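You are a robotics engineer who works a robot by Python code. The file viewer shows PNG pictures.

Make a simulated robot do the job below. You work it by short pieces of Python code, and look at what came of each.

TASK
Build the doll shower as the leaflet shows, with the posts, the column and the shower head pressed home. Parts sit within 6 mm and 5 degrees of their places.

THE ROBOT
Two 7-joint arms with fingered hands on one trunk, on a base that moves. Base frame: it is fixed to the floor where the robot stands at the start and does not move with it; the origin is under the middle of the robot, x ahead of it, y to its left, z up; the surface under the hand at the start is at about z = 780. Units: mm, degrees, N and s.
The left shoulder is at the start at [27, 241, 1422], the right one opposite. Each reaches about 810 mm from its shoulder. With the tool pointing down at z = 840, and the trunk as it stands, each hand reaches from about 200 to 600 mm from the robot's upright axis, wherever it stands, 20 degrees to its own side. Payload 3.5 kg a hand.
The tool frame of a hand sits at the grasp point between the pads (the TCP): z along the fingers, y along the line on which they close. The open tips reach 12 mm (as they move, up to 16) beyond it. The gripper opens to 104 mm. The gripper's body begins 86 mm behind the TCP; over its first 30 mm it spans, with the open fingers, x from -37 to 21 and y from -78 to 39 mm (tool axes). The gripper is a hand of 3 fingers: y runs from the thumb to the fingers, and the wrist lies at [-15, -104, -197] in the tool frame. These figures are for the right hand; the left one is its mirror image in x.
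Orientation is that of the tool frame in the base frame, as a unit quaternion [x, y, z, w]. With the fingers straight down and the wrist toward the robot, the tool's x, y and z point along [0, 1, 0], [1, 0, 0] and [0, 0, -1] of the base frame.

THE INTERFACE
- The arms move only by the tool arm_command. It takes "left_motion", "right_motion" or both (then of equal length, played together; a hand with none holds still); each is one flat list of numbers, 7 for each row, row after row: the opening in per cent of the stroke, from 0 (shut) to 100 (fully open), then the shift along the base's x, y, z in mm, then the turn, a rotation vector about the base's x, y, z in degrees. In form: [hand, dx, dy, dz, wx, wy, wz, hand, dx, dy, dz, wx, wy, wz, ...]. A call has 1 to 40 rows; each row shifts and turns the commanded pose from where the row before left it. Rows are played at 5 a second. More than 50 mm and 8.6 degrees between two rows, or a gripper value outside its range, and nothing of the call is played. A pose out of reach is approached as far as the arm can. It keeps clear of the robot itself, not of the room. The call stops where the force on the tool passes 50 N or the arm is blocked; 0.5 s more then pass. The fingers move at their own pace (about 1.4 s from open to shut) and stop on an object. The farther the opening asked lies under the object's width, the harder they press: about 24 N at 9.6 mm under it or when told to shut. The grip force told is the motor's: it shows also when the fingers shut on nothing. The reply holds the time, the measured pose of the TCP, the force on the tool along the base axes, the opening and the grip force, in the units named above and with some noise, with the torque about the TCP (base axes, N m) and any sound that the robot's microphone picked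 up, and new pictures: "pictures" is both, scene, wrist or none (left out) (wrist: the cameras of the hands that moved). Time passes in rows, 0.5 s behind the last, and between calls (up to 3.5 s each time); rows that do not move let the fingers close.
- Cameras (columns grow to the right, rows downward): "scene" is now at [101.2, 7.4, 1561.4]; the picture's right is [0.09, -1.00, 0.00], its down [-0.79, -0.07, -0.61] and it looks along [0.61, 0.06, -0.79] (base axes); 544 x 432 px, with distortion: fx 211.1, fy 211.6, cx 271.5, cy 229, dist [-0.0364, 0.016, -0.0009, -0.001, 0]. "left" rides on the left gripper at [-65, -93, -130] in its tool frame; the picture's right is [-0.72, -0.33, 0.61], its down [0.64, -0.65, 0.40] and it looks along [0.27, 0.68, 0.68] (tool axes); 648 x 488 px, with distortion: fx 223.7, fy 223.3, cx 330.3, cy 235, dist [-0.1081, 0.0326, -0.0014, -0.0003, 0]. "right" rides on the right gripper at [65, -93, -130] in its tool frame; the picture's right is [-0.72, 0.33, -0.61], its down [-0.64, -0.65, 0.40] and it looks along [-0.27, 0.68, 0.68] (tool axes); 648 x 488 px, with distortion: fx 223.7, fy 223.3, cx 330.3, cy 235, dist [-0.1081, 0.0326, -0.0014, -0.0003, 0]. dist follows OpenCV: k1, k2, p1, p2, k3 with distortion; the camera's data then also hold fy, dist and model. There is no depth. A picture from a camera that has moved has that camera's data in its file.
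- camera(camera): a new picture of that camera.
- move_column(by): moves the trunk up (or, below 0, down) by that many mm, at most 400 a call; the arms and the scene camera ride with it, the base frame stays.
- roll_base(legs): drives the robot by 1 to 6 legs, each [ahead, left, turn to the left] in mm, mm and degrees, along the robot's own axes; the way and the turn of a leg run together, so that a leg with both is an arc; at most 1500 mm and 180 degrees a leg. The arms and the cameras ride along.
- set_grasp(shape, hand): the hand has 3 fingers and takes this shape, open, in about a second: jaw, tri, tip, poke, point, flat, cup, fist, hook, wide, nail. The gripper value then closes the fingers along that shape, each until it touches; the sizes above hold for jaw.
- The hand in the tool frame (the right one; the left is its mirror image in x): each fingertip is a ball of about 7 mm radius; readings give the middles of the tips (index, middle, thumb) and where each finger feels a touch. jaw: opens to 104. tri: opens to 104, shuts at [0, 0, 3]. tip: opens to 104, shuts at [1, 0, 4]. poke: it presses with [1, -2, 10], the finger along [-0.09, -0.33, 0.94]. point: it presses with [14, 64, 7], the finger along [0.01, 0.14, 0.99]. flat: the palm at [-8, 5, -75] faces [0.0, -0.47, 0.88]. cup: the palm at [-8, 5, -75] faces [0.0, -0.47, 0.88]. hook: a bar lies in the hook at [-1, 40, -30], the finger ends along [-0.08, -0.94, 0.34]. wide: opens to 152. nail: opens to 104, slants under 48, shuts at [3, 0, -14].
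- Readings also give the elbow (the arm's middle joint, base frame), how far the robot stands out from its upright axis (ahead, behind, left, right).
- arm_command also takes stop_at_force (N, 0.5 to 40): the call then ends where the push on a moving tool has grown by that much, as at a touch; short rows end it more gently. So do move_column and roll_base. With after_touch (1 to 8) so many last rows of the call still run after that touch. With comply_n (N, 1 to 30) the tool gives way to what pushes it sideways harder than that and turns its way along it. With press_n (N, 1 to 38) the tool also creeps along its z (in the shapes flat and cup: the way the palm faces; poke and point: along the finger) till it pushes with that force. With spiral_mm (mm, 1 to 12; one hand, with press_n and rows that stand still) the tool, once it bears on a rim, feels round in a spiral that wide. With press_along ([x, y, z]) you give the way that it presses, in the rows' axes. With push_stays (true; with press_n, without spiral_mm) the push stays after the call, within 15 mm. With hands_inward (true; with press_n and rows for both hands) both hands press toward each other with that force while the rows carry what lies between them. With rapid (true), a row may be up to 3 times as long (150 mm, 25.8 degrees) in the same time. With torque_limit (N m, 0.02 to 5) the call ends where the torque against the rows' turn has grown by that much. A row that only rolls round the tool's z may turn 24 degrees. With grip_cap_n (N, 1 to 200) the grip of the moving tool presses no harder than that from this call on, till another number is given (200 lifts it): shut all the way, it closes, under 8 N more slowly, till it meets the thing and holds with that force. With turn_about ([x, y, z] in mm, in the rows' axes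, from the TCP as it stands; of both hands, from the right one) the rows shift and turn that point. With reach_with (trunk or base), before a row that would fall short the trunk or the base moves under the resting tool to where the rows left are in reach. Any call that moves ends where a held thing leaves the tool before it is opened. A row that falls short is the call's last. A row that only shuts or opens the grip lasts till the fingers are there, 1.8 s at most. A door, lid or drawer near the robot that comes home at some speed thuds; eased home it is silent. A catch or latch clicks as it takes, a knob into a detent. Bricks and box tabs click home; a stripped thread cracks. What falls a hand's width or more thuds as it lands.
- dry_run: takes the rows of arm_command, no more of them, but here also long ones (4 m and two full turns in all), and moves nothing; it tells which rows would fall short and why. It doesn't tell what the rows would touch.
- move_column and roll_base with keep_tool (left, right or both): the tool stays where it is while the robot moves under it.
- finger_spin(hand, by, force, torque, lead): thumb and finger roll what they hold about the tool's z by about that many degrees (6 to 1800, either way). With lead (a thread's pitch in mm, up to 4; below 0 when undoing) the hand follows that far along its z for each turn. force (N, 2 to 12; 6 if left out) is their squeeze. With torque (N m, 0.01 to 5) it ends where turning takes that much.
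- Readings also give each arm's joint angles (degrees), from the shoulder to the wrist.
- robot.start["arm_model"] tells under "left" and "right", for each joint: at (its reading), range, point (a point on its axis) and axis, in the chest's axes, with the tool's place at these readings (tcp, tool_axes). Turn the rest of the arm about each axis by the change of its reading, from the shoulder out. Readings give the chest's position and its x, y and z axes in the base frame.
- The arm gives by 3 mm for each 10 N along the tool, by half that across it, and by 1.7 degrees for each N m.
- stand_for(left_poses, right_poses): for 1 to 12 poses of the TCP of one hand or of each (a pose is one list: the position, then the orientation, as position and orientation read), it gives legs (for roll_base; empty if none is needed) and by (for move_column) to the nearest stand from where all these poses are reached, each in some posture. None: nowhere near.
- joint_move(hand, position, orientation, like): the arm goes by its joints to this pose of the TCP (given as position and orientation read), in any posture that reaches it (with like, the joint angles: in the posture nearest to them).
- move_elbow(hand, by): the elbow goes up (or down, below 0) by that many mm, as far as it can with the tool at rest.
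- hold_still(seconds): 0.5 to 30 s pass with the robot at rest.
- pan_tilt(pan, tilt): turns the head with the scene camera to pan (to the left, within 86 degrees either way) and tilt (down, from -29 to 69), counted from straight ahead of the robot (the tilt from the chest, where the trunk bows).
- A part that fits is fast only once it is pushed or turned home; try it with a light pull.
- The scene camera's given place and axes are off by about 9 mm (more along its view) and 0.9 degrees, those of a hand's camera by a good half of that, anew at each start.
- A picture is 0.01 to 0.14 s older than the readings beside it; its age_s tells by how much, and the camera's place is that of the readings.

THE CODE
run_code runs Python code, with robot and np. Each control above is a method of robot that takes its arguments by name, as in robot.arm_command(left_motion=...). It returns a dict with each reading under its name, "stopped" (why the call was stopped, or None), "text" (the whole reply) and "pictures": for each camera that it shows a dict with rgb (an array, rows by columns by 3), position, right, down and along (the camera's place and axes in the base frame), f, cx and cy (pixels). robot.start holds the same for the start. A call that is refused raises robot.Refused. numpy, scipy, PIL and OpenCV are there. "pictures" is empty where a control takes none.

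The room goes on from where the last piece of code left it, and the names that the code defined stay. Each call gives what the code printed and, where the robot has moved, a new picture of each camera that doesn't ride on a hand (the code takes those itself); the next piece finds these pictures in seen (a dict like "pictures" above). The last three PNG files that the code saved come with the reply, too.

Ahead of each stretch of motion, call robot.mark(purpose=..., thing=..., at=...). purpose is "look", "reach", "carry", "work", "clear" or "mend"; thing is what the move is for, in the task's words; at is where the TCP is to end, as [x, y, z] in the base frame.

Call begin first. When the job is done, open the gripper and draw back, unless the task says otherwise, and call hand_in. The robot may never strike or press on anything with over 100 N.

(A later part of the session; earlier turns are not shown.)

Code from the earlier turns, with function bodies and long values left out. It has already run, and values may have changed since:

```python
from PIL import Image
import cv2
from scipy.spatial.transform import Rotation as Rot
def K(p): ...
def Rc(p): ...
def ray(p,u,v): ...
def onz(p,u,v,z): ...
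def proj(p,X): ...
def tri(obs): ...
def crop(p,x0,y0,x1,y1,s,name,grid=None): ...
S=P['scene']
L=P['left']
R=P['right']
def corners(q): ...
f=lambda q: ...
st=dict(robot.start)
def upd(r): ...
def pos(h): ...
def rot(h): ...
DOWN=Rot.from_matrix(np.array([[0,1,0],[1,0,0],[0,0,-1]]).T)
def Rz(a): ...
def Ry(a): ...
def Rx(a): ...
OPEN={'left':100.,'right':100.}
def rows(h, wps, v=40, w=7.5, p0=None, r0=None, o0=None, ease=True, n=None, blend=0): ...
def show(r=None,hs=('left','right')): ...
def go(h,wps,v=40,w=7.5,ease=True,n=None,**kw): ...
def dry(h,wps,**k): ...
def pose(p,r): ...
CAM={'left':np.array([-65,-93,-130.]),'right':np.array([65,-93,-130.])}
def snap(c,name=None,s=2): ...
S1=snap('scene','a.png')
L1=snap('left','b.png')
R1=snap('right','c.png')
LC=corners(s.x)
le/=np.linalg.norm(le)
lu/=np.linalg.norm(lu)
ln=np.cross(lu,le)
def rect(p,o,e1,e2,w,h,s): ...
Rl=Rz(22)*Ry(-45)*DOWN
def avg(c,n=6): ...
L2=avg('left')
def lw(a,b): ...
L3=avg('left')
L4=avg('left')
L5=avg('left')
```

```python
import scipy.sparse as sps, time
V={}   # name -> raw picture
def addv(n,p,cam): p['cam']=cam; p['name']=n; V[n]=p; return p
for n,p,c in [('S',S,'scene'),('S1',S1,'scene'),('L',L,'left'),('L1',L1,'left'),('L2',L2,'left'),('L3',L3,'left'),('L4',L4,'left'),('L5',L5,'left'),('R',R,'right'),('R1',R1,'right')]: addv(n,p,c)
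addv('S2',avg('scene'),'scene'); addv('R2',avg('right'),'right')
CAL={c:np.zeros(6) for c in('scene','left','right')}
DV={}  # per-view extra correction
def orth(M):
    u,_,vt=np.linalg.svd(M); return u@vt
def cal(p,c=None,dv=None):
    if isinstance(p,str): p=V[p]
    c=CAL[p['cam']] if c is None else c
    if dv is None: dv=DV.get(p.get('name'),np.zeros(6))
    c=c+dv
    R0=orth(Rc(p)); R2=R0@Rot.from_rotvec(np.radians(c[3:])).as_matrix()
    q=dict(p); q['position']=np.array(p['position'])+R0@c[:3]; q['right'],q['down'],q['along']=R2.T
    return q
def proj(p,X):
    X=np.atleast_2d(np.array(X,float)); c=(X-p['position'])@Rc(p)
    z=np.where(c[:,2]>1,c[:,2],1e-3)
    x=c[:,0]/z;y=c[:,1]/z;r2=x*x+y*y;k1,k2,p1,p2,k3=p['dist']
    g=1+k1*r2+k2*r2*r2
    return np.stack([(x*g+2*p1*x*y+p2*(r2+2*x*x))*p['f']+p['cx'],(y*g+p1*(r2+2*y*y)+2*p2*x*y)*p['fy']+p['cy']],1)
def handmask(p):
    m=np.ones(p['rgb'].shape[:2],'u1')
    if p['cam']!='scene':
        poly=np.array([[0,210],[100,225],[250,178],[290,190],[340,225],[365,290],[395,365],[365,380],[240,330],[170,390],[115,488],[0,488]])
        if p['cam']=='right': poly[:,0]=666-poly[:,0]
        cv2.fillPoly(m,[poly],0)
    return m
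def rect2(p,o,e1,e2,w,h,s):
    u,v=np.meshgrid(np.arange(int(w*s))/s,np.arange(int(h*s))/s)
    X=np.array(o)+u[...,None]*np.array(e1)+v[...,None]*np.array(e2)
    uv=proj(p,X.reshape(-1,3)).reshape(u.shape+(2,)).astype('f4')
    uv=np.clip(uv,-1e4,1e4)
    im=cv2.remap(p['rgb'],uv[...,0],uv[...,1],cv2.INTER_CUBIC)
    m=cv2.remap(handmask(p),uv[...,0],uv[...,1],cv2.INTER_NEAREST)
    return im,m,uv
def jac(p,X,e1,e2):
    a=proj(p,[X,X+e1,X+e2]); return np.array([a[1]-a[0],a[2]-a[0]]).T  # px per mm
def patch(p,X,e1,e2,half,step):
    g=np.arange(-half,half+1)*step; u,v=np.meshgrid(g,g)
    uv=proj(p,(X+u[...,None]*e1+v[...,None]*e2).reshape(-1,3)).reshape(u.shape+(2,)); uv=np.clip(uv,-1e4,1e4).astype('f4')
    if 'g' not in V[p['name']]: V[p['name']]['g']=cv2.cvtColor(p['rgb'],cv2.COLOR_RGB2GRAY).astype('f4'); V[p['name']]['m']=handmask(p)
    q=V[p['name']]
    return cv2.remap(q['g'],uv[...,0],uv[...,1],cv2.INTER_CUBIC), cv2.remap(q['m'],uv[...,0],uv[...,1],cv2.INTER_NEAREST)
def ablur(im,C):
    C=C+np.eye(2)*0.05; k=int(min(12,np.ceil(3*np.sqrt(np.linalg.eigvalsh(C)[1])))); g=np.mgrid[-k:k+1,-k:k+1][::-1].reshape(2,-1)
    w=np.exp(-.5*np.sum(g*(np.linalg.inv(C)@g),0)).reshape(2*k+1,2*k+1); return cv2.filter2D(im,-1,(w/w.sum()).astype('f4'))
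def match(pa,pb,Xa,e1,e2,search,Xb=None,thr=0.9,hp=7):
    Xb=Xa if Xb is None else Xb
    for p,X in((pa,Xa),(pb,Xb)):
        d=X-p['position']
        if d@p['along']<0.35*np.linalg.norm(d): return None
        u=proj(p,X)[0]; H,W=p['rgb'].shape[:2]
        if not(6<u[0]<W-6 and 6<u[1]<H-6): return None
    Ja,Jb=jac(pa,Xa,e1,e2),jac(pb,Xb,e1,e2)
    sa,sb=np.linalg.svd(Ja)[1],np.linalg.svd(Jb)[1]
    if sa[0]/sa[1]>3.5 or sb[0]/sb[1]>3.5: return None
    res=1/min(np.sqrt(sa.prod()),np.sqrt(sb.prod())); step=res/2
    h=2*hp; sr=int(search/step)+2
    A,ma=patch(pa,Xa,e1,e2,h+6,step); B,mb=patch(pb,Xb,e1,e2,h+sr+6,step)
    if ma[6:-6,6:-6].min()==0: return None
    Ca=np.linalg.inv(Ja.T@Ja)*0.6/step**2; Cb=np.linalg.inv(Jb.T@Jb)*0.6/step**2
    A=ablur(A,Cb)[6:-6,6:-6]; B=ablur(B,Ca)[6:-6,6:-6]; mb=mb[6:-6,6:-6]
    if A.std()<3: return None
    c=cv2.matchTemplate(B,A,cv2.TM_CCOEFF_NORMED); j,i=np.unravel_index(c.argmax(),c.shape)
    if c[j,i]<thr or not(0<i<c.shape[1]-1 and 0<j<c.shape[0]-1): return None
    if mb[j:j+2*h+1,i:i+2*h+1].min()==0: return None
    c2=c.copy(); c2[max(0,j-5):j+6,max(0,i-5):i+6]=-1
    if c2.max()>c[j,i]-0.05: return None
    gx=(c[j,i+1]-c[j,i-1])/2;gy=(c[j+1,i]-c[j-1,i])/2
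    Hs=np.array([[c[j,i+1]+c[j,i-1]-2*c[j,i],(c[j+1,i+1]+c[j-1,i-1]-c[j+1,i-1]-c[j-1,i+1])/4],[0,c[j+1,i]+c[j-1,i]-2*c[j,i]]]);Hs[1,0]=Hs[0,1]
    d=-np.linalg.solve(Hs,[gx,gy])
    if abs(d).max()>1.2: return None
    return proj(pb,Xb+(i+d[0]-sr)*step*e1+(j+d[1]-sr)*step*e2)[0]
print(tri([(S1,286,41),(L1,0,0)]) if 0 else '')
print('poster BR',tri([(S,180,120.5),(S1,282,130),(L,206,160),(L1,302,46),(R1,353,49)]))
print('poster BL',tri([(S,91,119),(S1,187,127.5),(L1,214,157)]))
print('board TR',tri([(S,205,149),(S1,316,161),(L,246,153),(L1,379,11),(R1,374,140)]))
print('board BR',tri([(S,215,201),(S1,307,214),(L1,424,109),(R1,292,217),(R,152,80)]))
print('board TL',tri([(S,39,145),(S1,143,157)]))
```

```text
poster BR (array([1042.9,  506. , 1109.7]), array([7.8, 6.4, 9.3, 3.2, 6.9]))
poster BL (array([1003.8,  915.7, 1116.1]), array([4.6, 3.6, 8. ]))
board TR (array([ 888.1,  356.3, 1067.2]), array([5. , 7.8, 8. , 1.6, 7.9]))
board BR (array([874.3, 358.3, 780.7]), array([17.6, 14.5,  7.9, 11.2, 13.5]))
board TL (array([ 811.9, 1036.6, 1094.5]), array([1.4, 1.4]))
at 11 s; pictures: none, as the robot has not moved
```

```python
ey=np.array([-0.052,1,0]);ey/=np.linalg.norm(ey); EX,EY,EZ=np.eye(3)
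PL={'wall':(np.array([1043,506,1110.]),ey,EZ,(0,450),(0,380)),
    'board':(np.array([880,356,785.]),ey,EZ,(0,620),(0,280)),
    'leaf':(LC['BL'],le,lu,(20,430),(5,290)),
    'table':(np.array([0,0,783.]),EX,EY,(400,1000),(-650,1100)),
    'tray':(np.array([0,0,802.]),EX,EY,(450,660),(350,560))}
def keypts(p,pl,N=60,md=12):
    o,e1,e2,r1,r2=PL[pl]
    g=cv2.cvtColor(p['rgb'],cv2.COLOR_RGB2GRAY); m=cv2.erode(handmask(p),np.ones((9,9),'u1'))
    im,mm,uv=rect2(p,o+r1[0]*e1+r2[0]*e2,e1,e2,r1[1]-r1[0],r2[1]-r2[0],1.0)
    M=np.zeros_like(m); uu=np.round(uv[mm>0]).astype(int)
    uu=uu[(uu[:,0]>=0)&(uu[:,1]>=0)&(uu[:,0]<m.shape[1])&(uu[:,1]<m.shape[0])]
    M[uu[:,1],uu[:,0]]=1; M=cv2.morphologyEx(M,cv2.MORPH_CLOSE,np.ones((7,7),'u1'))*m
    k=cv2.goodFeaturesToTrack(cv2.GaussianBlur(g,(0,0),0.8),N,0.02,md,mask=M,blockSize=5)
    out=[];n=np.cross(e1,e2)
    for u,v in ([] if k is None else k[:,0]):
        d=ray(p,u,v); t=((o-p['position'])@n)/(d@n)
        if t>0: out.append((p['position']+t*d,(float(u),float(v))))
    return out
TR=[]
def build(refs,others,planes,search=25,N=40,thr=0.9):
    for a in refs:
        pa=cal(a)
        for pl in planes:
            e1,e2=PL[pl][1:3]
            for X,uv in keypts(pa,pl,N):
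                t={a:np.array(uv)}
                for b in others:
                    if b==a: continue
                    m=match(pa,cal(b),X,e1,e2,search,thr=thr)
                    if m is not None: t[b]=m
                if len(t)>=2: TR.append(dict(X=X.copy(),obs=t,pl=pl))
    print(len(TR))
def BA(tracks,iters=12,sig=0.35,sv=(0.25,0.05),verbose=True,extra=None):
    names=sorted({n for t in tracks for n in t['obs']}); cams=['scene','left','right']
    idx={n:18+6*i for i,n in enumerate(names)}; NP=18+6*len(names)
    ob={n:([],[]) for n in names}
    for i,t in enumerate(tracks):
        for n,uv in t['obs'].items(): ob[n][0].append(i);ob[n][1].append(uv)
    X=np.array([t['X'] for t in tracks]); X0=X.copy(); M=len(X)
    for it in range(iters):
        Hpp=np.zeros((M,3,3));Hcp=np.zeros((M,NP,3));Hcc=np.zeros((NP,NP));gp=np.zeros((M,3));gc=np.zeros(NP);stat={}
        for n in names:
            I=np.array(ob[n][0]);U=np.array(ob[n][1]);p=cal(n);u0=proj(p,X[I]);r=U-u0
            e=np.linalg.norm(r,axis=1); sc=sig*(2 if it>3 else 8); w=1/(1+(e/sc)**2)**(2 if it>6 else 1)/sig**2; stat[n]=(len(I),int((e<1).sum()),round(float(np.median(e)),2))
            Jp=np.stack([(proj(p,X[I]+np.eye(3)[k]*.01)-u0)/.01 for k in range(3)],2)
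            Jc=np.stack([(proj(cal(n,dv=DV.get(n,np.zeros(6))+np.eye(6)[k]*.001),X[I])-u0)/.001 for k in range(6)],2)
            ii=np.r_[cams.index(p['cam'])*6+np.arange(6),idx[n]+np.arange(6)];Jc=np.concatenate([Jc,Jc],2)
            Hpp[I]+=np.einsum('n,nak,nal->nkl',w,Jp,Jp);gp[I]+=np.einsum('n,nak,na->nk',w,Jp,r)
            Hcp[I[:,None],ii[None,:]]+=np.einsum('n,nak,nal->nkl',w,Jc,Jp)
            Hcc[np.ix_(ii,ii)]+=np.einsum('n,nak,nal->kl',w,Jc,Jc);gc[ii]+=np.einsum('n,nak,na->k',w,Jc,r)
        Hpp+=np.eye(3)/60**2; gp+=(X0-X)/60**2
        for k,c in enumerate(cams):
            s_=np.array([7,7,10,.7,.7,.7])*(1 if c=='scene' else .6); ii=k*6+np.arange(6); Hcc[ii,ii]+=1/s_**2; gc[ii]-=CAL[c]/s_**2
        for n in names:
            s_=np.array([sv[0]]*3+[sv[1]]*3)*V[n].get('loose',1); ii=idx[n]+np.arange(6); Hcc[ii,ii]+=1/s_**2; gc[ii]-=DV.get(n,np.zeros(6))/s_**2
        Hi=np.linalg.inv(Hpp); T=Hcp@Hi
        Sx=Hcc-T.transpose(1,0,2).reshape(NP,-1)@Hcp.transpose(1,0,2).reshape(NP,-1).T; b=gc-np.einsum('mik,mk->i',T,gp)
        dc=np.linalg.solve(Sx,b); dp=np.einsum('mkl,ml->mk',Hi,gp-np.einsum('mik,i->mk',Hcp,dc))
        X+=np.clip(dp,-50,50)
        for k,c in enumerate(cams): CAL[c]=CAL[c]+dc[k*6:k*6+6]
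        for n in names: DV[n]=DV.get(n,np.zeros(6))+dc[idx[n]:idx[n]+6]
    sd=np.sqrt(np.diag(np.linalg.inv(Sx)))
    for t,x,h in zip(tracks,X,Hi): t['Xf']=x; t['sd']=np.sqrt(np.diag(h))
    with np.printoptions(precision=2):
        for k,c in enumerate(cams): print(c,CAL[c],'sd',sd[k*6:k*6+6])
        if verbose:
            for n in names: print(n,stat[n],DV[n])
for n in('S','S1','L','L1','R','R1'): V[n]['loose']=2
t0=time.time()
allv=list(V)
build(['S2','L1','R2','L','R'],allv,['wall','board','table','tray'],N=30)
build(['S2','L1','L2','L3','L4','L5'],allv,['leaf'],N=40,search=18)
print(time.time()-t0)
BA(TR)
```

```text
288
465
22.200090408325195
scene [-1.6  -4.74 10.73  0.47  1.06 -0.41] sd [2.   1.62 1.05 0.13 0.08 0.07]
left [-4.59  0.36 -3.15 -0.23  0.36  0.46] sd [0.99 1.78 1.08 0.08 0.09 0.08]
right [-3.11 -4.21  5.08 -0.4  -0.42  0.45] sd [1.99 1.07 0.82 0.11 0.12 0.08]
L (114, 112, 0.07) [ 0.29  0.29 -0.41 -0.1  -0.   -0.12]
L1 (236, 235, 0.07) [ 0.05 -0.71  0.34 -0.01 -0.04 -0.03]
L2 (115, 115, 0.05) [-0.62 -0.22 -0.08  0.05 -0.04  0.05]
L3 (143, 141, 0.04) [-0.01  0.08  0.63 -0.06 -0.04 -0.04]
L4 (71, 71, 0.03) [ 0.42  0.37 -0.2  -0.01  0.05  0.02]
L5 (65, 65, 0.02) [ 0.1  -0.12 -0.33  0.04  0.05  0.02]
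R (36, 34, 0.09) [-0.03 -0.12 -0.07  0.07 -0.05 -0.04]
R1 (123, 121, 0.06) [ 0.51 -0.25 -0.78  0.05  0.03  0.07]
R2 (124, 124, 0.06) [-0.13  0.08  0.22 -0.03 -0.   -0.  ]
S (162, 158, 0.08) [ 0.39  0.42 -0.33 -0.02  0.01 -0.02]
S1 (250, 248, 0.07) [-0.14  0.02  0.04  0.01  0.    0.01]
S2 (260, 259, 0.07) [-0.06 -0.12  0.08  0.    0.    0.  ]
at 11 s; pictures: none, as the robot has not moved
```

```python
from PIL import ImageDraw
def top(n,x0,x1,y0,y1,z,s,name=None,grid=20):
    p=cal(n); im=rect(p,[x1,y1,z],-EY,-EX,y1-y0,x1-x0,s); I=Image.fromarray(im); d=ImageDraw.Draw(I)
    for y in range(int(np.ceil(y0/grid))*grid,int(y1),grid):
        X=(y1-y)*s; d.line([(X,0),(X,8)],fill=(255,0,0)); d.text((X+2,8),str(y),fill=(255,0,0))
        for x in range(int(np.ceil(x0/grid))*grid,int(x1),grid): Y=(x1-x)*s; d.ellipse([X-1,Y-1,X+1,Y+1],fill=(255,0,0))
    for x in range(int(np.ceil(x0/grid))*grid,int(x1),grid):
        Y=(x1-x)*s; d.line([(0,Y),(8,Y)],fill=(255,0,0)); d.text((9,Y-5),str(x),fill=(255,0,0))
    if name: I.save(name)
    return np.array(I)
def cat(ims,name,ax=1):
    m=max(i.shape[1-ax] for i in ims)
    ims=[np.pad(i,((0,m-i.shape[0]),(0,0),(0,0)) if ax==1 else ((0,0),(0,m-i.shape[1]),(0,0))) for i in ims]
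    Image.fromarray(np.concatenate(ims,ax)).save(name)
for t in TR:
    if t['pl']=='tray' and t['sd'].max()<2: print(t['Xf'],t['sd'],list(t['obs']))
zz=[t['Xf'][2] for t in TR if t['pl']=='table' and t['sd'].max()<1.5]; print(np.sort(zz))
cat([top(n,440,660,340,560,802,3.2) for n in('R2','L1')],'a.png')
top('R',580,930,-100,370,788,2.8,'b.png')
cat([top(n,480,880,-600,-150,786,1.5,grid=50) for n in('R2','R')],'c.png')
```

```text
[468.8 493.1 797.6] [0.3 0.3 1. ] ['S2', 'S1', 'L1', 'R2']
[485.9 342.6 798.6] [0.3 0.4 1.2] ['S2', 'S', 'S1', 'L1', 'R1', 'R2']
[619.8 510.3 799.9] [0.6 0.4 1.5] ['S2', 'S1', 'L1', 'R1', 'R2']
[624.2 359.9 800. ] [0.7 0.5 1.6] ['S2', 'S1', 'L1', 'R1', 'R2']
[572.1 463.4 786.1] [0.5 0.3 1.4] ['L1', 'S1', 'R1', 'S2', 'R2']
[470.2 489.1 798.9] [0.2 0.3 1. ] ['L1', 'S1', 'R1', 'S2', 'R2']
[491.4 350.  799.3] [0.3 0.3 1. ] ['L1', 'S', 'S1', 'R1', 'S2', 'R2']
[616.8 503.8 799.5] [0.6 0.4 1.5] ['L1', 'S1', 'R1', 'S2', 'R2']
[632.5 363.5 799. ] [0.8 0.5 1.6] ['L1', 'S1', 'R1', 'S2', 'R2']
[604.  432.2 798.6] [0.7 0.5 1.7] ['L1', 'R1']
[597.6 369.9 795.8] [0.6 0.5 1.7] ['L1', 'S1', 'R1', 'S2', 'R2']
[631.8 363.8 799.2] [0.8 0.5 1.6] ['R2', 'S1', 'L1', 'R1', 'S2']
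[468.7 495.3 799.1] [0.2 0.3 1.1] ['R2', 'L1', 'R1']
[619.3 504.1 799.7] [0.6 0.4 1.4] ['R2', 'S1', 'L1', 'R1', 'S2']
[477.1 487.7 798.9] [0.2 0.3 1.1] ['R2', 'S1', 'L1', 'R1', 'S2']
[567.4 469.7 786.2] [0.4 0.3 1.4] ['R2', 'L1', 'R1']
[499.3 361.1 798. ] [0.3 0.4 1.7] ['R2', 'S', 'S1', 'R1', 'S2']
[596.9 371.7 795.7] [0.6 0.4 1.6] ['R2', 'S1', 'L1', 'R1', 'S2']
[585.  459.4 787.4] [0.6 0.4 1.9] ['R2', 'S1', 'L1', 'R1', 'S2']
[779.4 780.  780.3 781.4 781.8 782.5 786.  786.2 791.3 794.2 795.2 797.6 798.7 799.  799.1 799.2 799.2 799.3 799.4 799.5 799.8]
at 11 s; pictures: a.png, b.png, c.png
```

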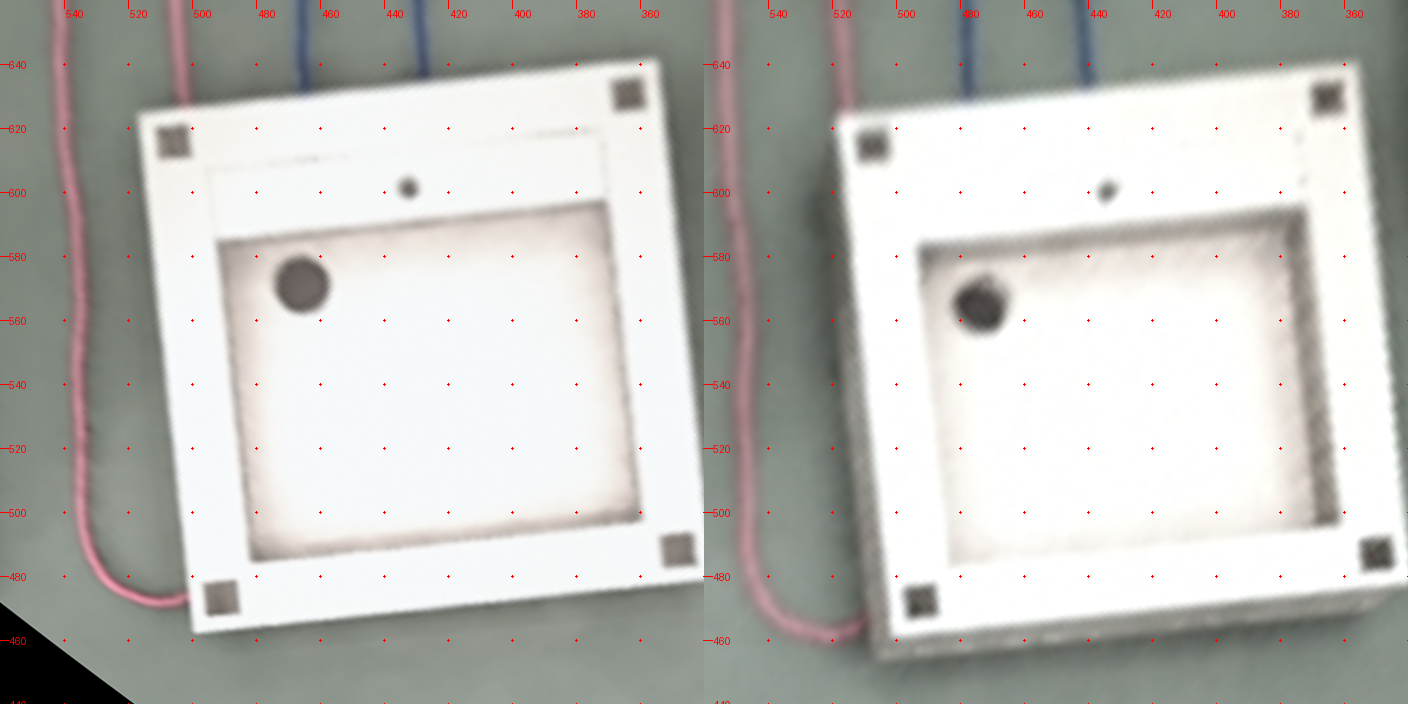

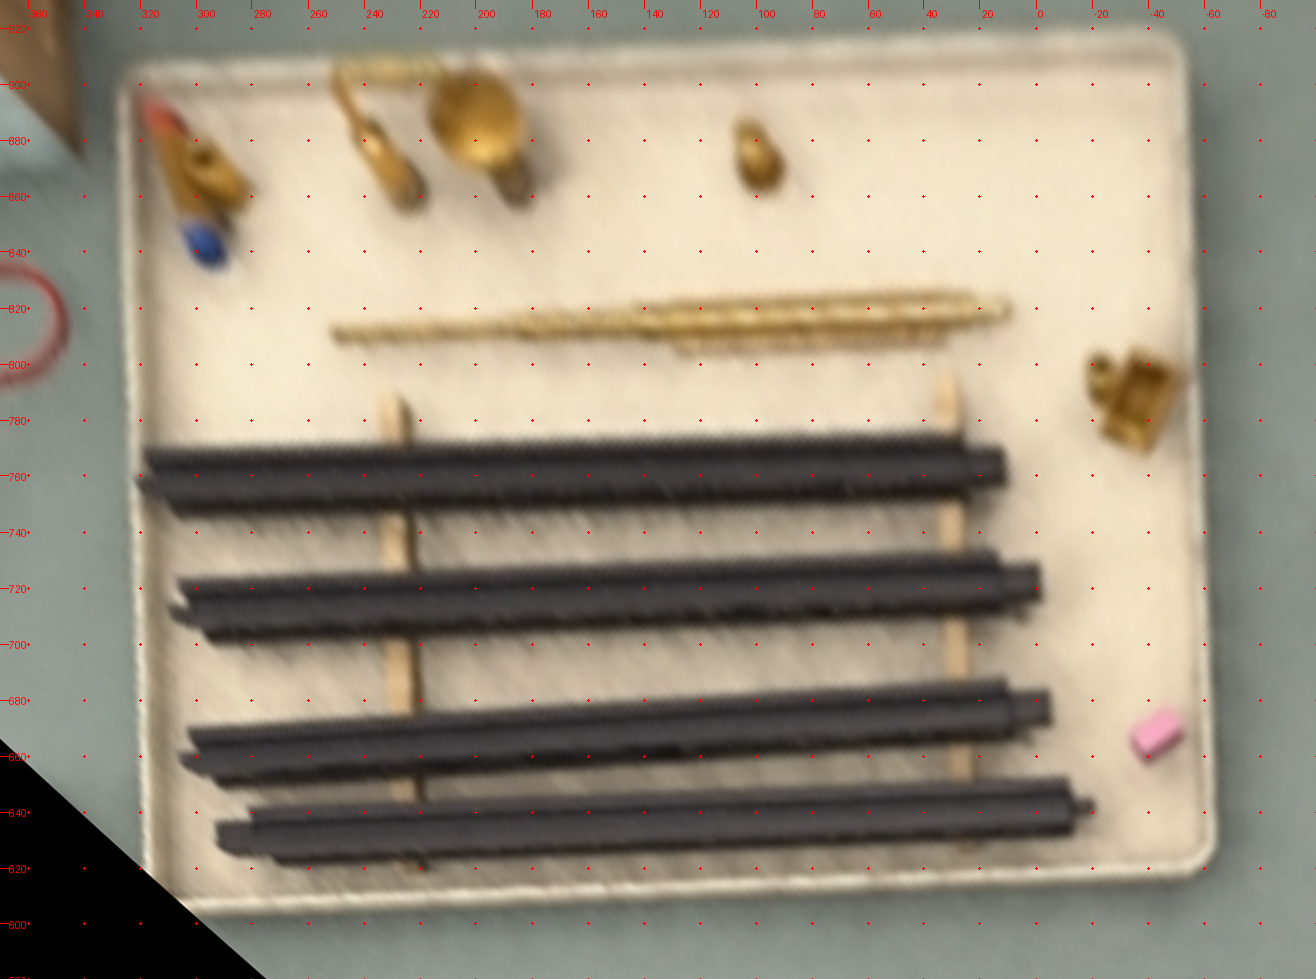

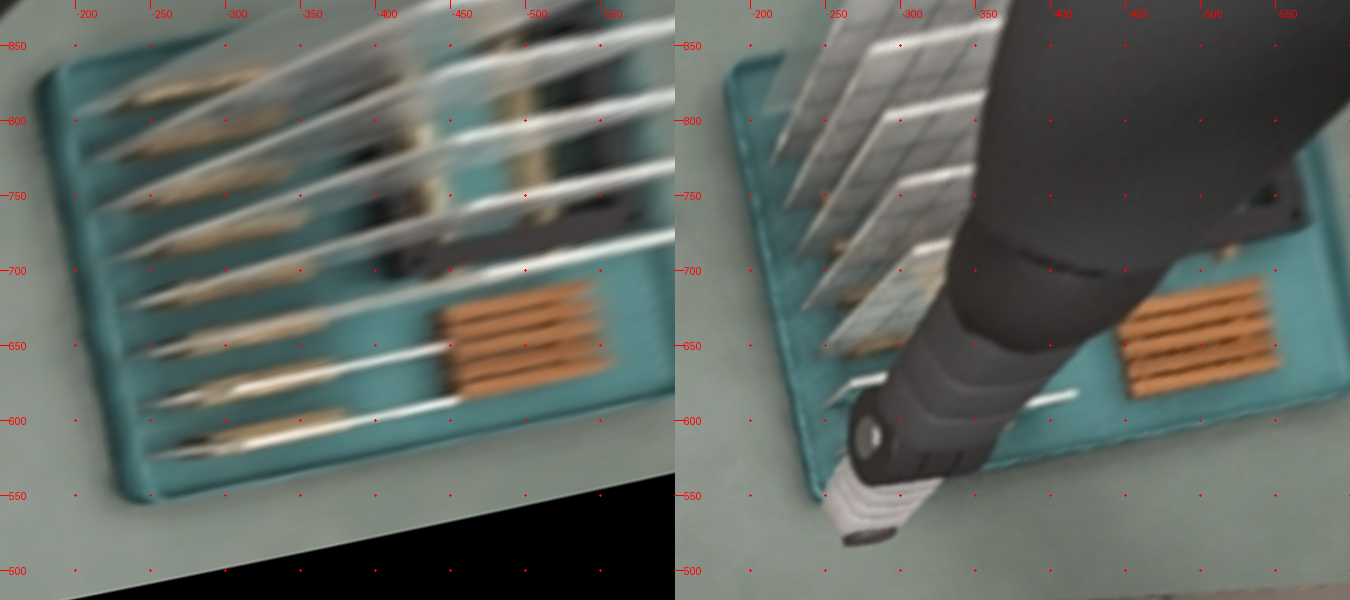

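```python
pl=cal('L');pr=cal('R');ps=cal('S')
for z in (200,300,400,500):
    print(z,[tuple(np.round(onz(pl,u,v,z)[:2])) for u,v in [(648,327),(610,324),(570,333),(545,355),(534,385),(540,420),(560,455),(588,488)]], [tuple(np.round(onz(pr,u,v,z)[:2])) for u,v in [(0,435),(40,437),(70,455),(79,480)]],onz(ps,272,369,z))
print('blue box corner',tri([(ps,246,316),(cal('S1'),316,328),(pl,459,299)]))
print('shelf corner',onz(cal('S1'),181,331,400),tri([(ps,120,317),(cal('S1'),181,332)]))
print('table edge',[onz(ps,u,v,780) for u,v in[(3,276),(200,283),(440,291)]])
for n,h,p,r in [('plug','right',[868,99,795],DOWN),('plug','left',[868,99,795],DOWN),('plug yaw','right',[868,99,795],Rz(70)*DOWN),('mat','right',[650,-497,795],Rz(10)*DOWN),('col','right',[818,70,795],DOWN),('glass','right',[825,-280,920],Rz(10)*DOWN)]:
    print(n,h,robot.stand_for(**{h+'_poses':[pose(p,r)]})['text'].replace('\n',' '))
```

```text
200 [(np.float64(174.0), np.float64(-147.0)), (np.float64(205.0), np.float64(-99.0)), (np.float64(224.0), np.float64(-7.0)), (np.float64(204.0), np.float64(95.0)), (np.float64(152.0), np.float64(183.0)), (np.float64(81.0), np.float64(239.0)), (np.float64(16.0), np.float64(259.0)), (np.float64(-32.0), np.float64(259.0))] [(np.float64(232.0), np.float64(67.0)), (np.float64(235.0), np.float64(3.0)), (np.float64(219.0), np.float64(-80.0)), (np.float64(191.0), np.float64(-138.0))] [218.9 -11.  200. ]
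300 [(np.float64(181.0), np.float64(-117.0)), (np.float64(209.0), np.float64(-74.0)), (np.float64(226.0), np.float64(9.0)), (np.float64(208.0), np.float64(101.0)), (np.float64(161.0), np.float64(182.0)), (np.float64(97.0), np.float64(232.0)), (np.float64(38.0), np.float64(250.0)), (np.float64(-6.0), np.float64(250.0))] [(np.float64(253.0), np.float64(54.0)), (np.float64(256.0), np.float64(-3.0)), (np.float64(242.0), np.float64(-78.0)), (np.float64(216.0), np.float64(-131.0))] [210.9  -9.5 300. ]
400 [(np.float64(188.0), np.float64(-87.0)), (np.float64(212.0), np.float64(-49.0)), (np.float64(228.0), np.float64(26.0)), (np.float64(212.0), np.float64(108.0)), (np.float64(170.0), np.float64(180.0)), (np.float64(112.0), np.float64(225.0)), (np.float64(60.0), np.float64(241.0)), (np.float64(21.0), np.float64(241.0))] [(np.float64(275.0), np.float64(42.0)), (np.float64(278.0), np.float64(-9.0)), (np.float64(265.0), np.float64(-76.0)), (np.float64(242.0), np.float64(-123.0))] [203.  -8. 400.]
500 [(np.float64(195.0), np.float64(-58.0)), (np.float64(216.0), np.float64(-23.0)), (np.float64(230.0), np.float64(42.0)), (np.float64(216.0), np.float64(115.0)), (np.float64(179.0), np.float64(178.0)), (np.float64(128.0), np.float64(218.0)), (np.float64(82.0), np.float64(232.0)), (np.float64(47.0), np.float64(232.0))] [(np.float64(296.0), np.float64(29.0)), (np.float64(299.0), np.float64(-16.0)), (np.float64(287.0), np.float64(-74.0)), (np.float64(267.0), np.float64(-116.0))] [195.   -6.4 500. ]
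blue box corner (array([519.4, 190.4,  83.9]), array([5.6, 2.1, 7.2]))
shelf corner [364.3 934.  400. ] (array([ 444. , 1100.5,  -28. ]), array([6.7, 6.7]))
table edge [array([ 384.3, 1073.2,  780. ]), array([429.8, 300.4, 780. ]), array([ 480.1, -640.1,  780. ])]
plug right legs: [[150.0, 0.0, 0.0]] by: -400.0
plug left legs: [[225.0, -300.0, 0.0], [0.0, 0.0, -15.0]] by: -300.0
plug yaw right legs: [[225.0, -150.0, 0.0], [0.0, 0.0, 15.0]] by: -300.0
mat right legs: [[225.0, -375.0, 0.0]] by: -300.0
col right legs: [[150.0, -75.0, 0.0]] by: -300.0
glass right legs: [[225.0, -300.0, 0.0]] by: -300.0
at 11 s; pictures: scene
```

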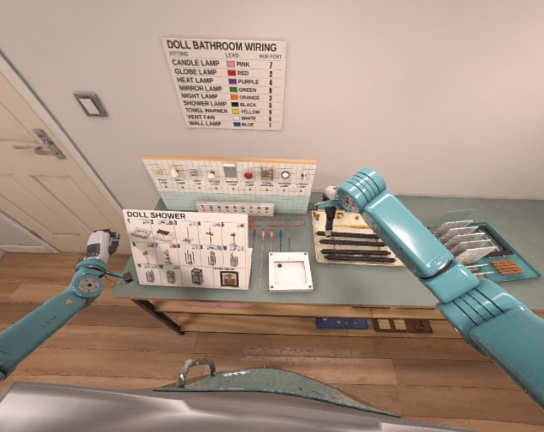

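```python
AM=robot.start['arm_model']
def _rm(ax,a):
    c,s=np.cos(a),np.sin(a);x,y,z=ax
    Kk=np.array([[0,-z,y],[z,0,-x],[-y,x,0]]); return np.eye(3)+s*Kk+(1-c)*Kk@Kk
_AM={h:dict(at=np.array(AM[h]['at']),rg=np.array(AM[h]['range']),pt=np.array(AM[h]['point']),ax=np.array([np.array(a)/np.linalg.norm(a) for a in AM[h]['axis']]),tcp=np.array(AM[h]['tcp']),R=orth(np.array(AM[h]['tool_axes']).T)) for h in('left','right')}
def fk(h,q,ch=None):
    m=_AM[h];Rr=np.eye(3);t=np.zeros(3);pts=[];axs=[]
    if ch is None: ch=chest()
    for i in range(7):
        pts.append(Rr@m['pt'][i]+t);axs.append(Rr@m['ax'][i])
        Ri=_rm(m['ax'][i],np.radians(q[i]-m['at'][i])); t=t+Rr@(m['pt'][i]-Ri@m['pt'][i]);Rr=Rr@Ri
    o,C=ch
    return C@(Rr@m['tcp']+t)+o,C@Rr@m['R'],np.array(pts)@C.T+o,np.array(axs)@C.T
def chest(): return np.array(st['chest position'],float),orth(np.array(st['chest axes']).T)
def mkch(x,y,z,yaw=0,bow=1): return np.array([x,y,z],float),(Rz(yaw)*Ry(bow)).as_matrix()
def ik(h,p,r,q0,ch=None,it=60):
    q=np.array(q0,float);rg=_AM[h]['rg'];Rt=r.as_matrix();mid=rg.mean(1);hw=(rg[:,1]-rg[:,0])/2
    for k in range(it):
        P_,R_,pts,axs=fk(h,q,ch)
        e=np.r_[p-P_,200*Rot.from_matrix(Rt@R_.T).as_rotvec()]
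        J=np.r_[np.cross(axs,P_-pts).T,200*axs.T]
        Jp=J.T@np.linalg.inv(J@J.T+np.eye(6)*100)
        z=-0.15*((q-mid)/hw)**5 if k<it-10 else np.zeros(7)
        dq=Jp@e+(np.eye(7)-Jp@J)@z; dq*=min(1,0.3/max(abs(dq).max(),1e-9))
        q=np.clip(q+np.degrees(dq),rg[:,0]+1,rg[:,1]-1)
    P_,R_,pts,axs=fk(h,q,ch)
    return q,np.linalg.norm(p-P_)+200*Rot.from_matrix(Rt@R_.T).magnitude(),pts
SEED=[[20,30,-30,90,10,-70,40],[40,60,-20,80,-40,-50,60],[20,20,10,80,-80,-20,100],[30,20,-20,80,70,-40,-20],[30,20,-20,80,20,40,20]]
def reach(h,p,r,ch=None,lab='',seeds=None):
    best=None
    for s_ in (seeds or SEED):
        q,e,pts=ik(h,np.array(p,float),r,s_,ch); rg=_AM[h]['rg']; mg=np.minimum(q-rg[:,0],rg[:,1]-q).min()
        sc=(e if e>1 else 0)*10-min(mg,25)
        if best is None or sc<best[0]-1: best=(sc,q,e,mg,pts)
    _,q,e,mg,pts=best
    print(f'{lab:12s}{h[0]} err {e:.0f} margin {mg:.0f} q',np.round(q),'elbow',np.round(pts[3]),'wrist',np.round(pts[5])); return q
for h in('left','right'): print(fk(h,st[h+'_joint angles'])[0],pos(h))
ch=mkch(180,330,1170)
reach('right',[868,99,795],DOWN,ch,'plug')
reach('right',[570,467,800],Rz(81)*DOWN,ch,'plug pl')
reach('right',[526,425,800],Rz(6)*DOWN,ch,'mat pl')
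reach('right',[818,70,795],DOWN,ch,'col')
HS=Rot.from_matrix(np.array([[0,0,1],[0,-1,0],[1,0,0]]).T)
HSL=Rot.from_matrix(np.array([[0,0,-1],[0,1,0],[1,0,0]]).T)
reach('right',[602,433,880],Rz(70)*HS,ch,'col pl')
reach('right',[632,364,880],Rz(6)*HS,ch,'post br')
reach('right',[473,491,880],Rz(96)*HS,ch,'post fl')
reach('right',[489,348,880],Rz(96)*HS,ch,'post fr')
reach('left',[616,507,880],Rz(6)*HSL,ch,'post bl')
reach('left',[400,700,800],Rz(-20)*DOWN,ch,'park')
reach('left',[380,720,760],Rz(0)*DOWN,ch,'park')
reach('left',[430,640,980],Rz(-45)*Ry(-30)*DOWN,ch,'park')
```

```text
[ 511.8 1013.1  983.6] [ 512.2 1013.   983.8]
[ 579.8  340.2 1093.8] [ 579.2  342.1 1094.7]
plug        r err 11 margin 17 q [ 68.   8. -54.  19.  45. -41.  12.] elbow [ 484.   73. 1066.] wrist [753.  87. 990.]
plug pl     r err 0 margin 25 q [ 58.   2. -79.  77.  63. -54. -12.] elbow [ 457.  105. 1011.] wrist [569. 361. 997.]
mat pl      r err 0 margin 16 q [ 26.  -7. -65.  99. -12. -97.  57.] elbow [335. 150. 905.] wrist [424. 399. 997.]
col         r err 0 margin 43 q [ 52.  20. -36.  53.  29. -56.  17.] elbow [ 439.    4. 1004.] wrist [714.  55. 992.]
col pl      r err 0 margin 19 q [ -3.  -4. -34.  96. -12.  -5.  96.] elbow [205. 126. 869.] wrist [436. 283. 865.]
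post br     r err 0 margin 4 q [ 14. -19. -56.  65.  91.  89.   2.] elbow [279. 211. 904.] wrist [425. 447. 865.]
post fl     r err 0 margin 32 q [  1.   9. -52. 102.  56.  -8.  40.] elbow [218.  63. 868.] wrist [390. 284. 865.]
post fr     r err 0 margin 32 q [-12.  18. -26. 112.  96. -29.   5.] elbow [161.   6. 881.] wrist [406. 141. 865.]
post bl     l err 0 margin 20 q [ -4.  -3. -35.  97.  86.  77.  -5.] elbow [200. 541. 868.] wrist [431. 382. 865.]
park        l err 0 margin 8 q [-40.  21.  37. 136.  56. -72. -28.] elbow [ 38. 694. 945.] wrist [307. 750. 997.]
park        l err 0 margin 10 q [-48.  17.  32. 134.  41. -57. -11.] elbow [  3. 674. 965.] wrist [276. 735. 957.]
park        l err 0 margin 3 q [-30.  28.  56. 141. 103. -78. -40.] elbow [ 81. 731. 942.] wrist [ 307.  784. 1099.]
at 11 s; pictures: none, as the robot has not moved
```

```python
def both(lw_,rw_,v=40,w=7.5,**kw):
    n=max(len(rows('left',lw_,v,w)),len(rows('right',rw_,v,w)))//7
    ml=rows('left',lw_,v,w,n=n);mr=rows('right',rw_,v,w,n=n)
    r=upd(robot.arm_command(left_motion=ml,right_motion=mr,**kw)); OPEN['left']=ml[-7];OPEN['right']=mr[-7]; show(); return r
def base(): return np.array(st['robot x, y, heading'],float)
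def drive(x,y,hd=0,**kw):
    b=base(); d=Rz(-b[2]).apply([x-b[0],y-b[1],0]); t=hd-b[2]
    if abs(t)<0.7: t=0
    if t!=0:
        a=np.radians(t); A=np.array([[np.sin(a)/a,-(1-np.cos(a))/a],[(1-np.cos(a))/a,np.sin(a)/a]]); d=np.linalg.solve(A,d[:2])
    r=upd(robot.roll_base(legs=[[float(d[0]),float(d[1]),float(t)]],**kw)); print('base',base(),r['stopped']); show(); return r
lw_=[([420,990,1030],Rz(15)*Ry(-30)*DOWN,0),([228,909,1060],DOWN,0)]
rw_=[([519,139,1110],Rz(10)*DOWN,80)]
dry('left',lw_);dry('right',rw_)
robot.mark(purpose='reach',thing='duckboard',at=[650,-497,1110])
both(lw_,rw_)
addv('R3',avg('right',4),'right'); addv('L6',avg('left',4),'left'); addv('S3',avg('scene',4),'scene')
drive(170,-167)
addv('R4',avg('right',4),'right'); addv('L7',avg('left',4),'left'); addv('S4',avg('scene',4),'scene')
def big(n,name,s=2):
    im=Image.fromarray(V[n]['rgb']); im.resize((int(im.width*s),int(im.height*s)),Image.BICUBIC).save(name)
big('R3','a.png');big('R4','b.png')
print(st['stands out'],st['chest position'])
```

```text
every row is in reach
left fingertips at the last pose, as now bent (base frame): [[230.0, 905.0, 1057.0], [228.0, 920.0, 1058.0], [224.0, 911.0, 1060.0]]
every row is in reach
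right fingertips at the last pose, as now bent (base frame): [[575.0, 153.0, 1107.0], [579.0, 136.0, 1106.0], [461.0, 126.0, 1108.0]]
t 14.1 stopped None
left [ 227.5  911.8 1060.8] rv [ 0.2 -0.1  0. ] F [0.6, -0.5, -0.1] M [-0.03, -0.03, 0.02] w 0.1 gf 24.1 J [-66.2, 33.0, 44.9, 134.5, 55.5, -45.5, -3.1]
right [ 519.5  135.7 1107.6] rv [ 0.1 -0.2 10.1] F [0.9, -0.8, -0.8] M [-0.04, -0.03, -0.03] w 82.3 gf 0.0 J [27.1, 56.6, -29.3, 106.8, 48.2, -64.2, 22.2]
base [ 167.7 -166.7   -0.3] None
t 17.9 stopped None
left [ 355.8  274.2 1061.1] rv [ 0.1  0.1 -0.2] F [-0.6, 0.3, -0.4] M [-0.01, -0.02, -0.04] w 0.1 gf 23.8 J [-66.3, 33.0, 45.1, 134.6, 55.7, -45.4, -3.2]
right [ 644.3 -501.2 1110. ] rv [-0.1 -0.2 10. ] F [-0.1, 0.6, 0.3] M [-0.02, -0.03, 0.0] w 82.3 gf 0.1 J [27.1, 56.6, -29.3, 106.8, 48.2, -64.3, 22.2]
[555.0, 253.0, 512.0, 560.0] [172.1, -167.9, 1423.6]
at 18 s; pictures: scene, a.png, b.png
```

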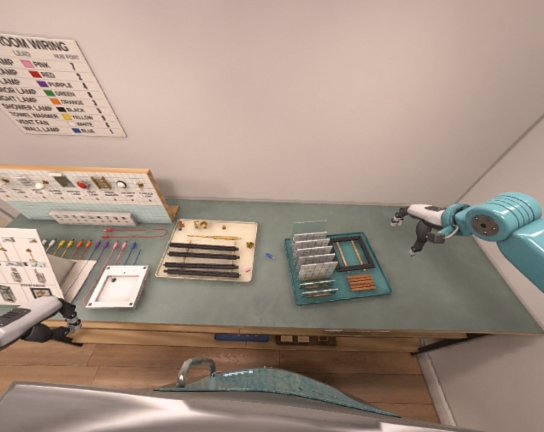

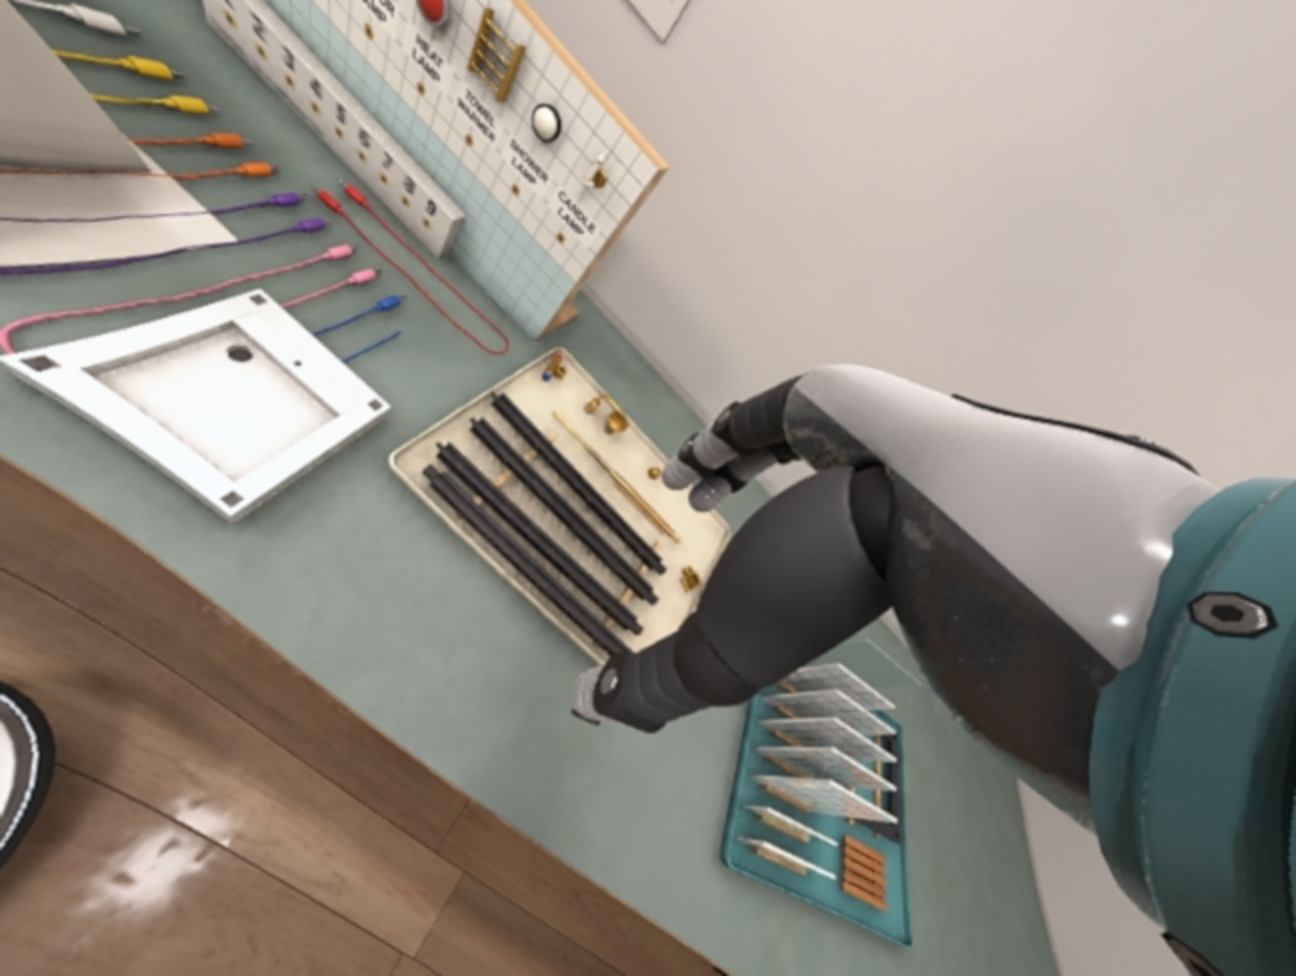

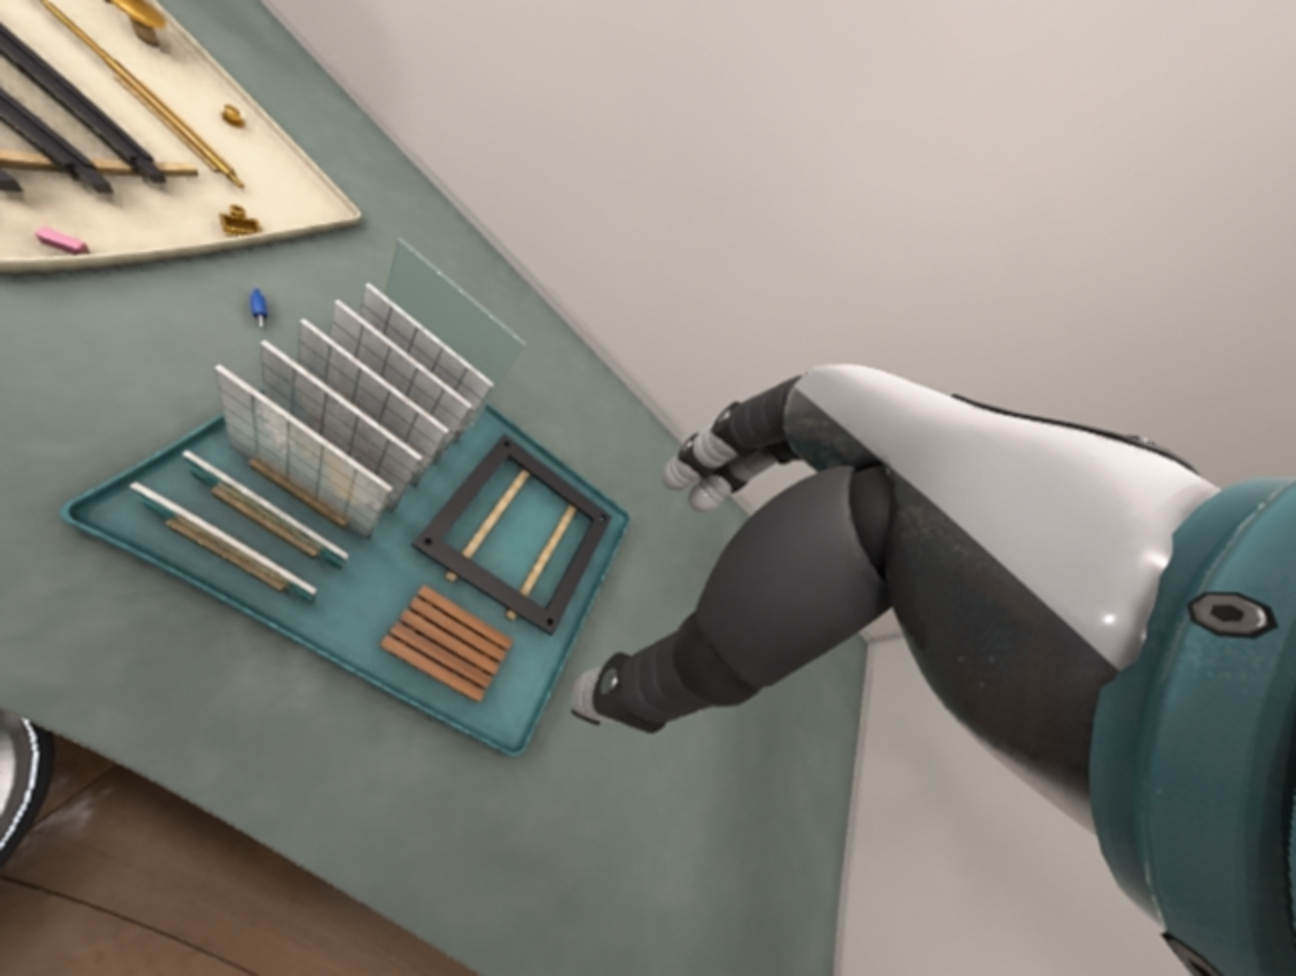

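```python
robot.mark(purpose='reach',thing='duckboard',at=[644,-501,890])
r=upd(robot.move_column(by=-220)); print(r['text'])
addv('R5',avg('right',4),'right'); addv('S5',avg('scene',4),'scene'); addv('L8',avg('left',4),'left')
big('R5','a.png'); big('S5','b.png')
```

```text
clock: 21.0
left_position: [356.3, 272.2, 842.2]
left_orientation: [0.708, 0.706, 0.0, -0.001]
left_wrist_force: [0.3, 0.2, -0.2]
left_moment: [0.02, 0.01, 0.01]
left_grip_width: 0.1
left_finger_force: 24.3
left_shape: jaw
left_fingertips: [[-5.6, 2.1, 3.9], [9.1, 1.5, 3.2], [0.3, -3.6, 1.2]]
left_joint angles: [-66.2, 26.4, 47.7, 135.7, 61.6, -41.7, -12.4]
left_elbow: [-10.6, 222.7, 1109.6]
right_position: [645.6, -504.6, 889.1]
right_orientation: [0.643, 0.766, 0.001, 0.002]
right_wrist_force: [0.7, 0.9, -0.5]
right_moment: [-0.03, 0.0, 0.03]
right_grip_width: 82.3
right_finger_force: 0.0
right_shape: jaw
right_fingertips: [[6.1, 48.5, 3.7], [-11.0, 49.3, 4.0], [0.1, -49.2, 2.4]]
right_joint angles: [22.4, 59.9, -21.3, 115.6, 46.9, -64.7, 25.2]
right_elbow: [300.0, -665.9, 1054.2]
trunk travel left (down, up): [-298.0, 456.0]
robot x, y, heading: [167.8, -167.2, -0.3]
stands out: [556.0, 243.0, 499.0, 573.0]
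chest position: [212.4, -170.2, 1206.9]
chest axes: [[0.9919, -0.003, -0.1268], [0.0031, 1.0, 0.0], [0.1268, -0.0004, 0.9919]]
head pan, tilt: [5.1, 52.1]
at 21 s; pictures: scene, a.png, b.png
```

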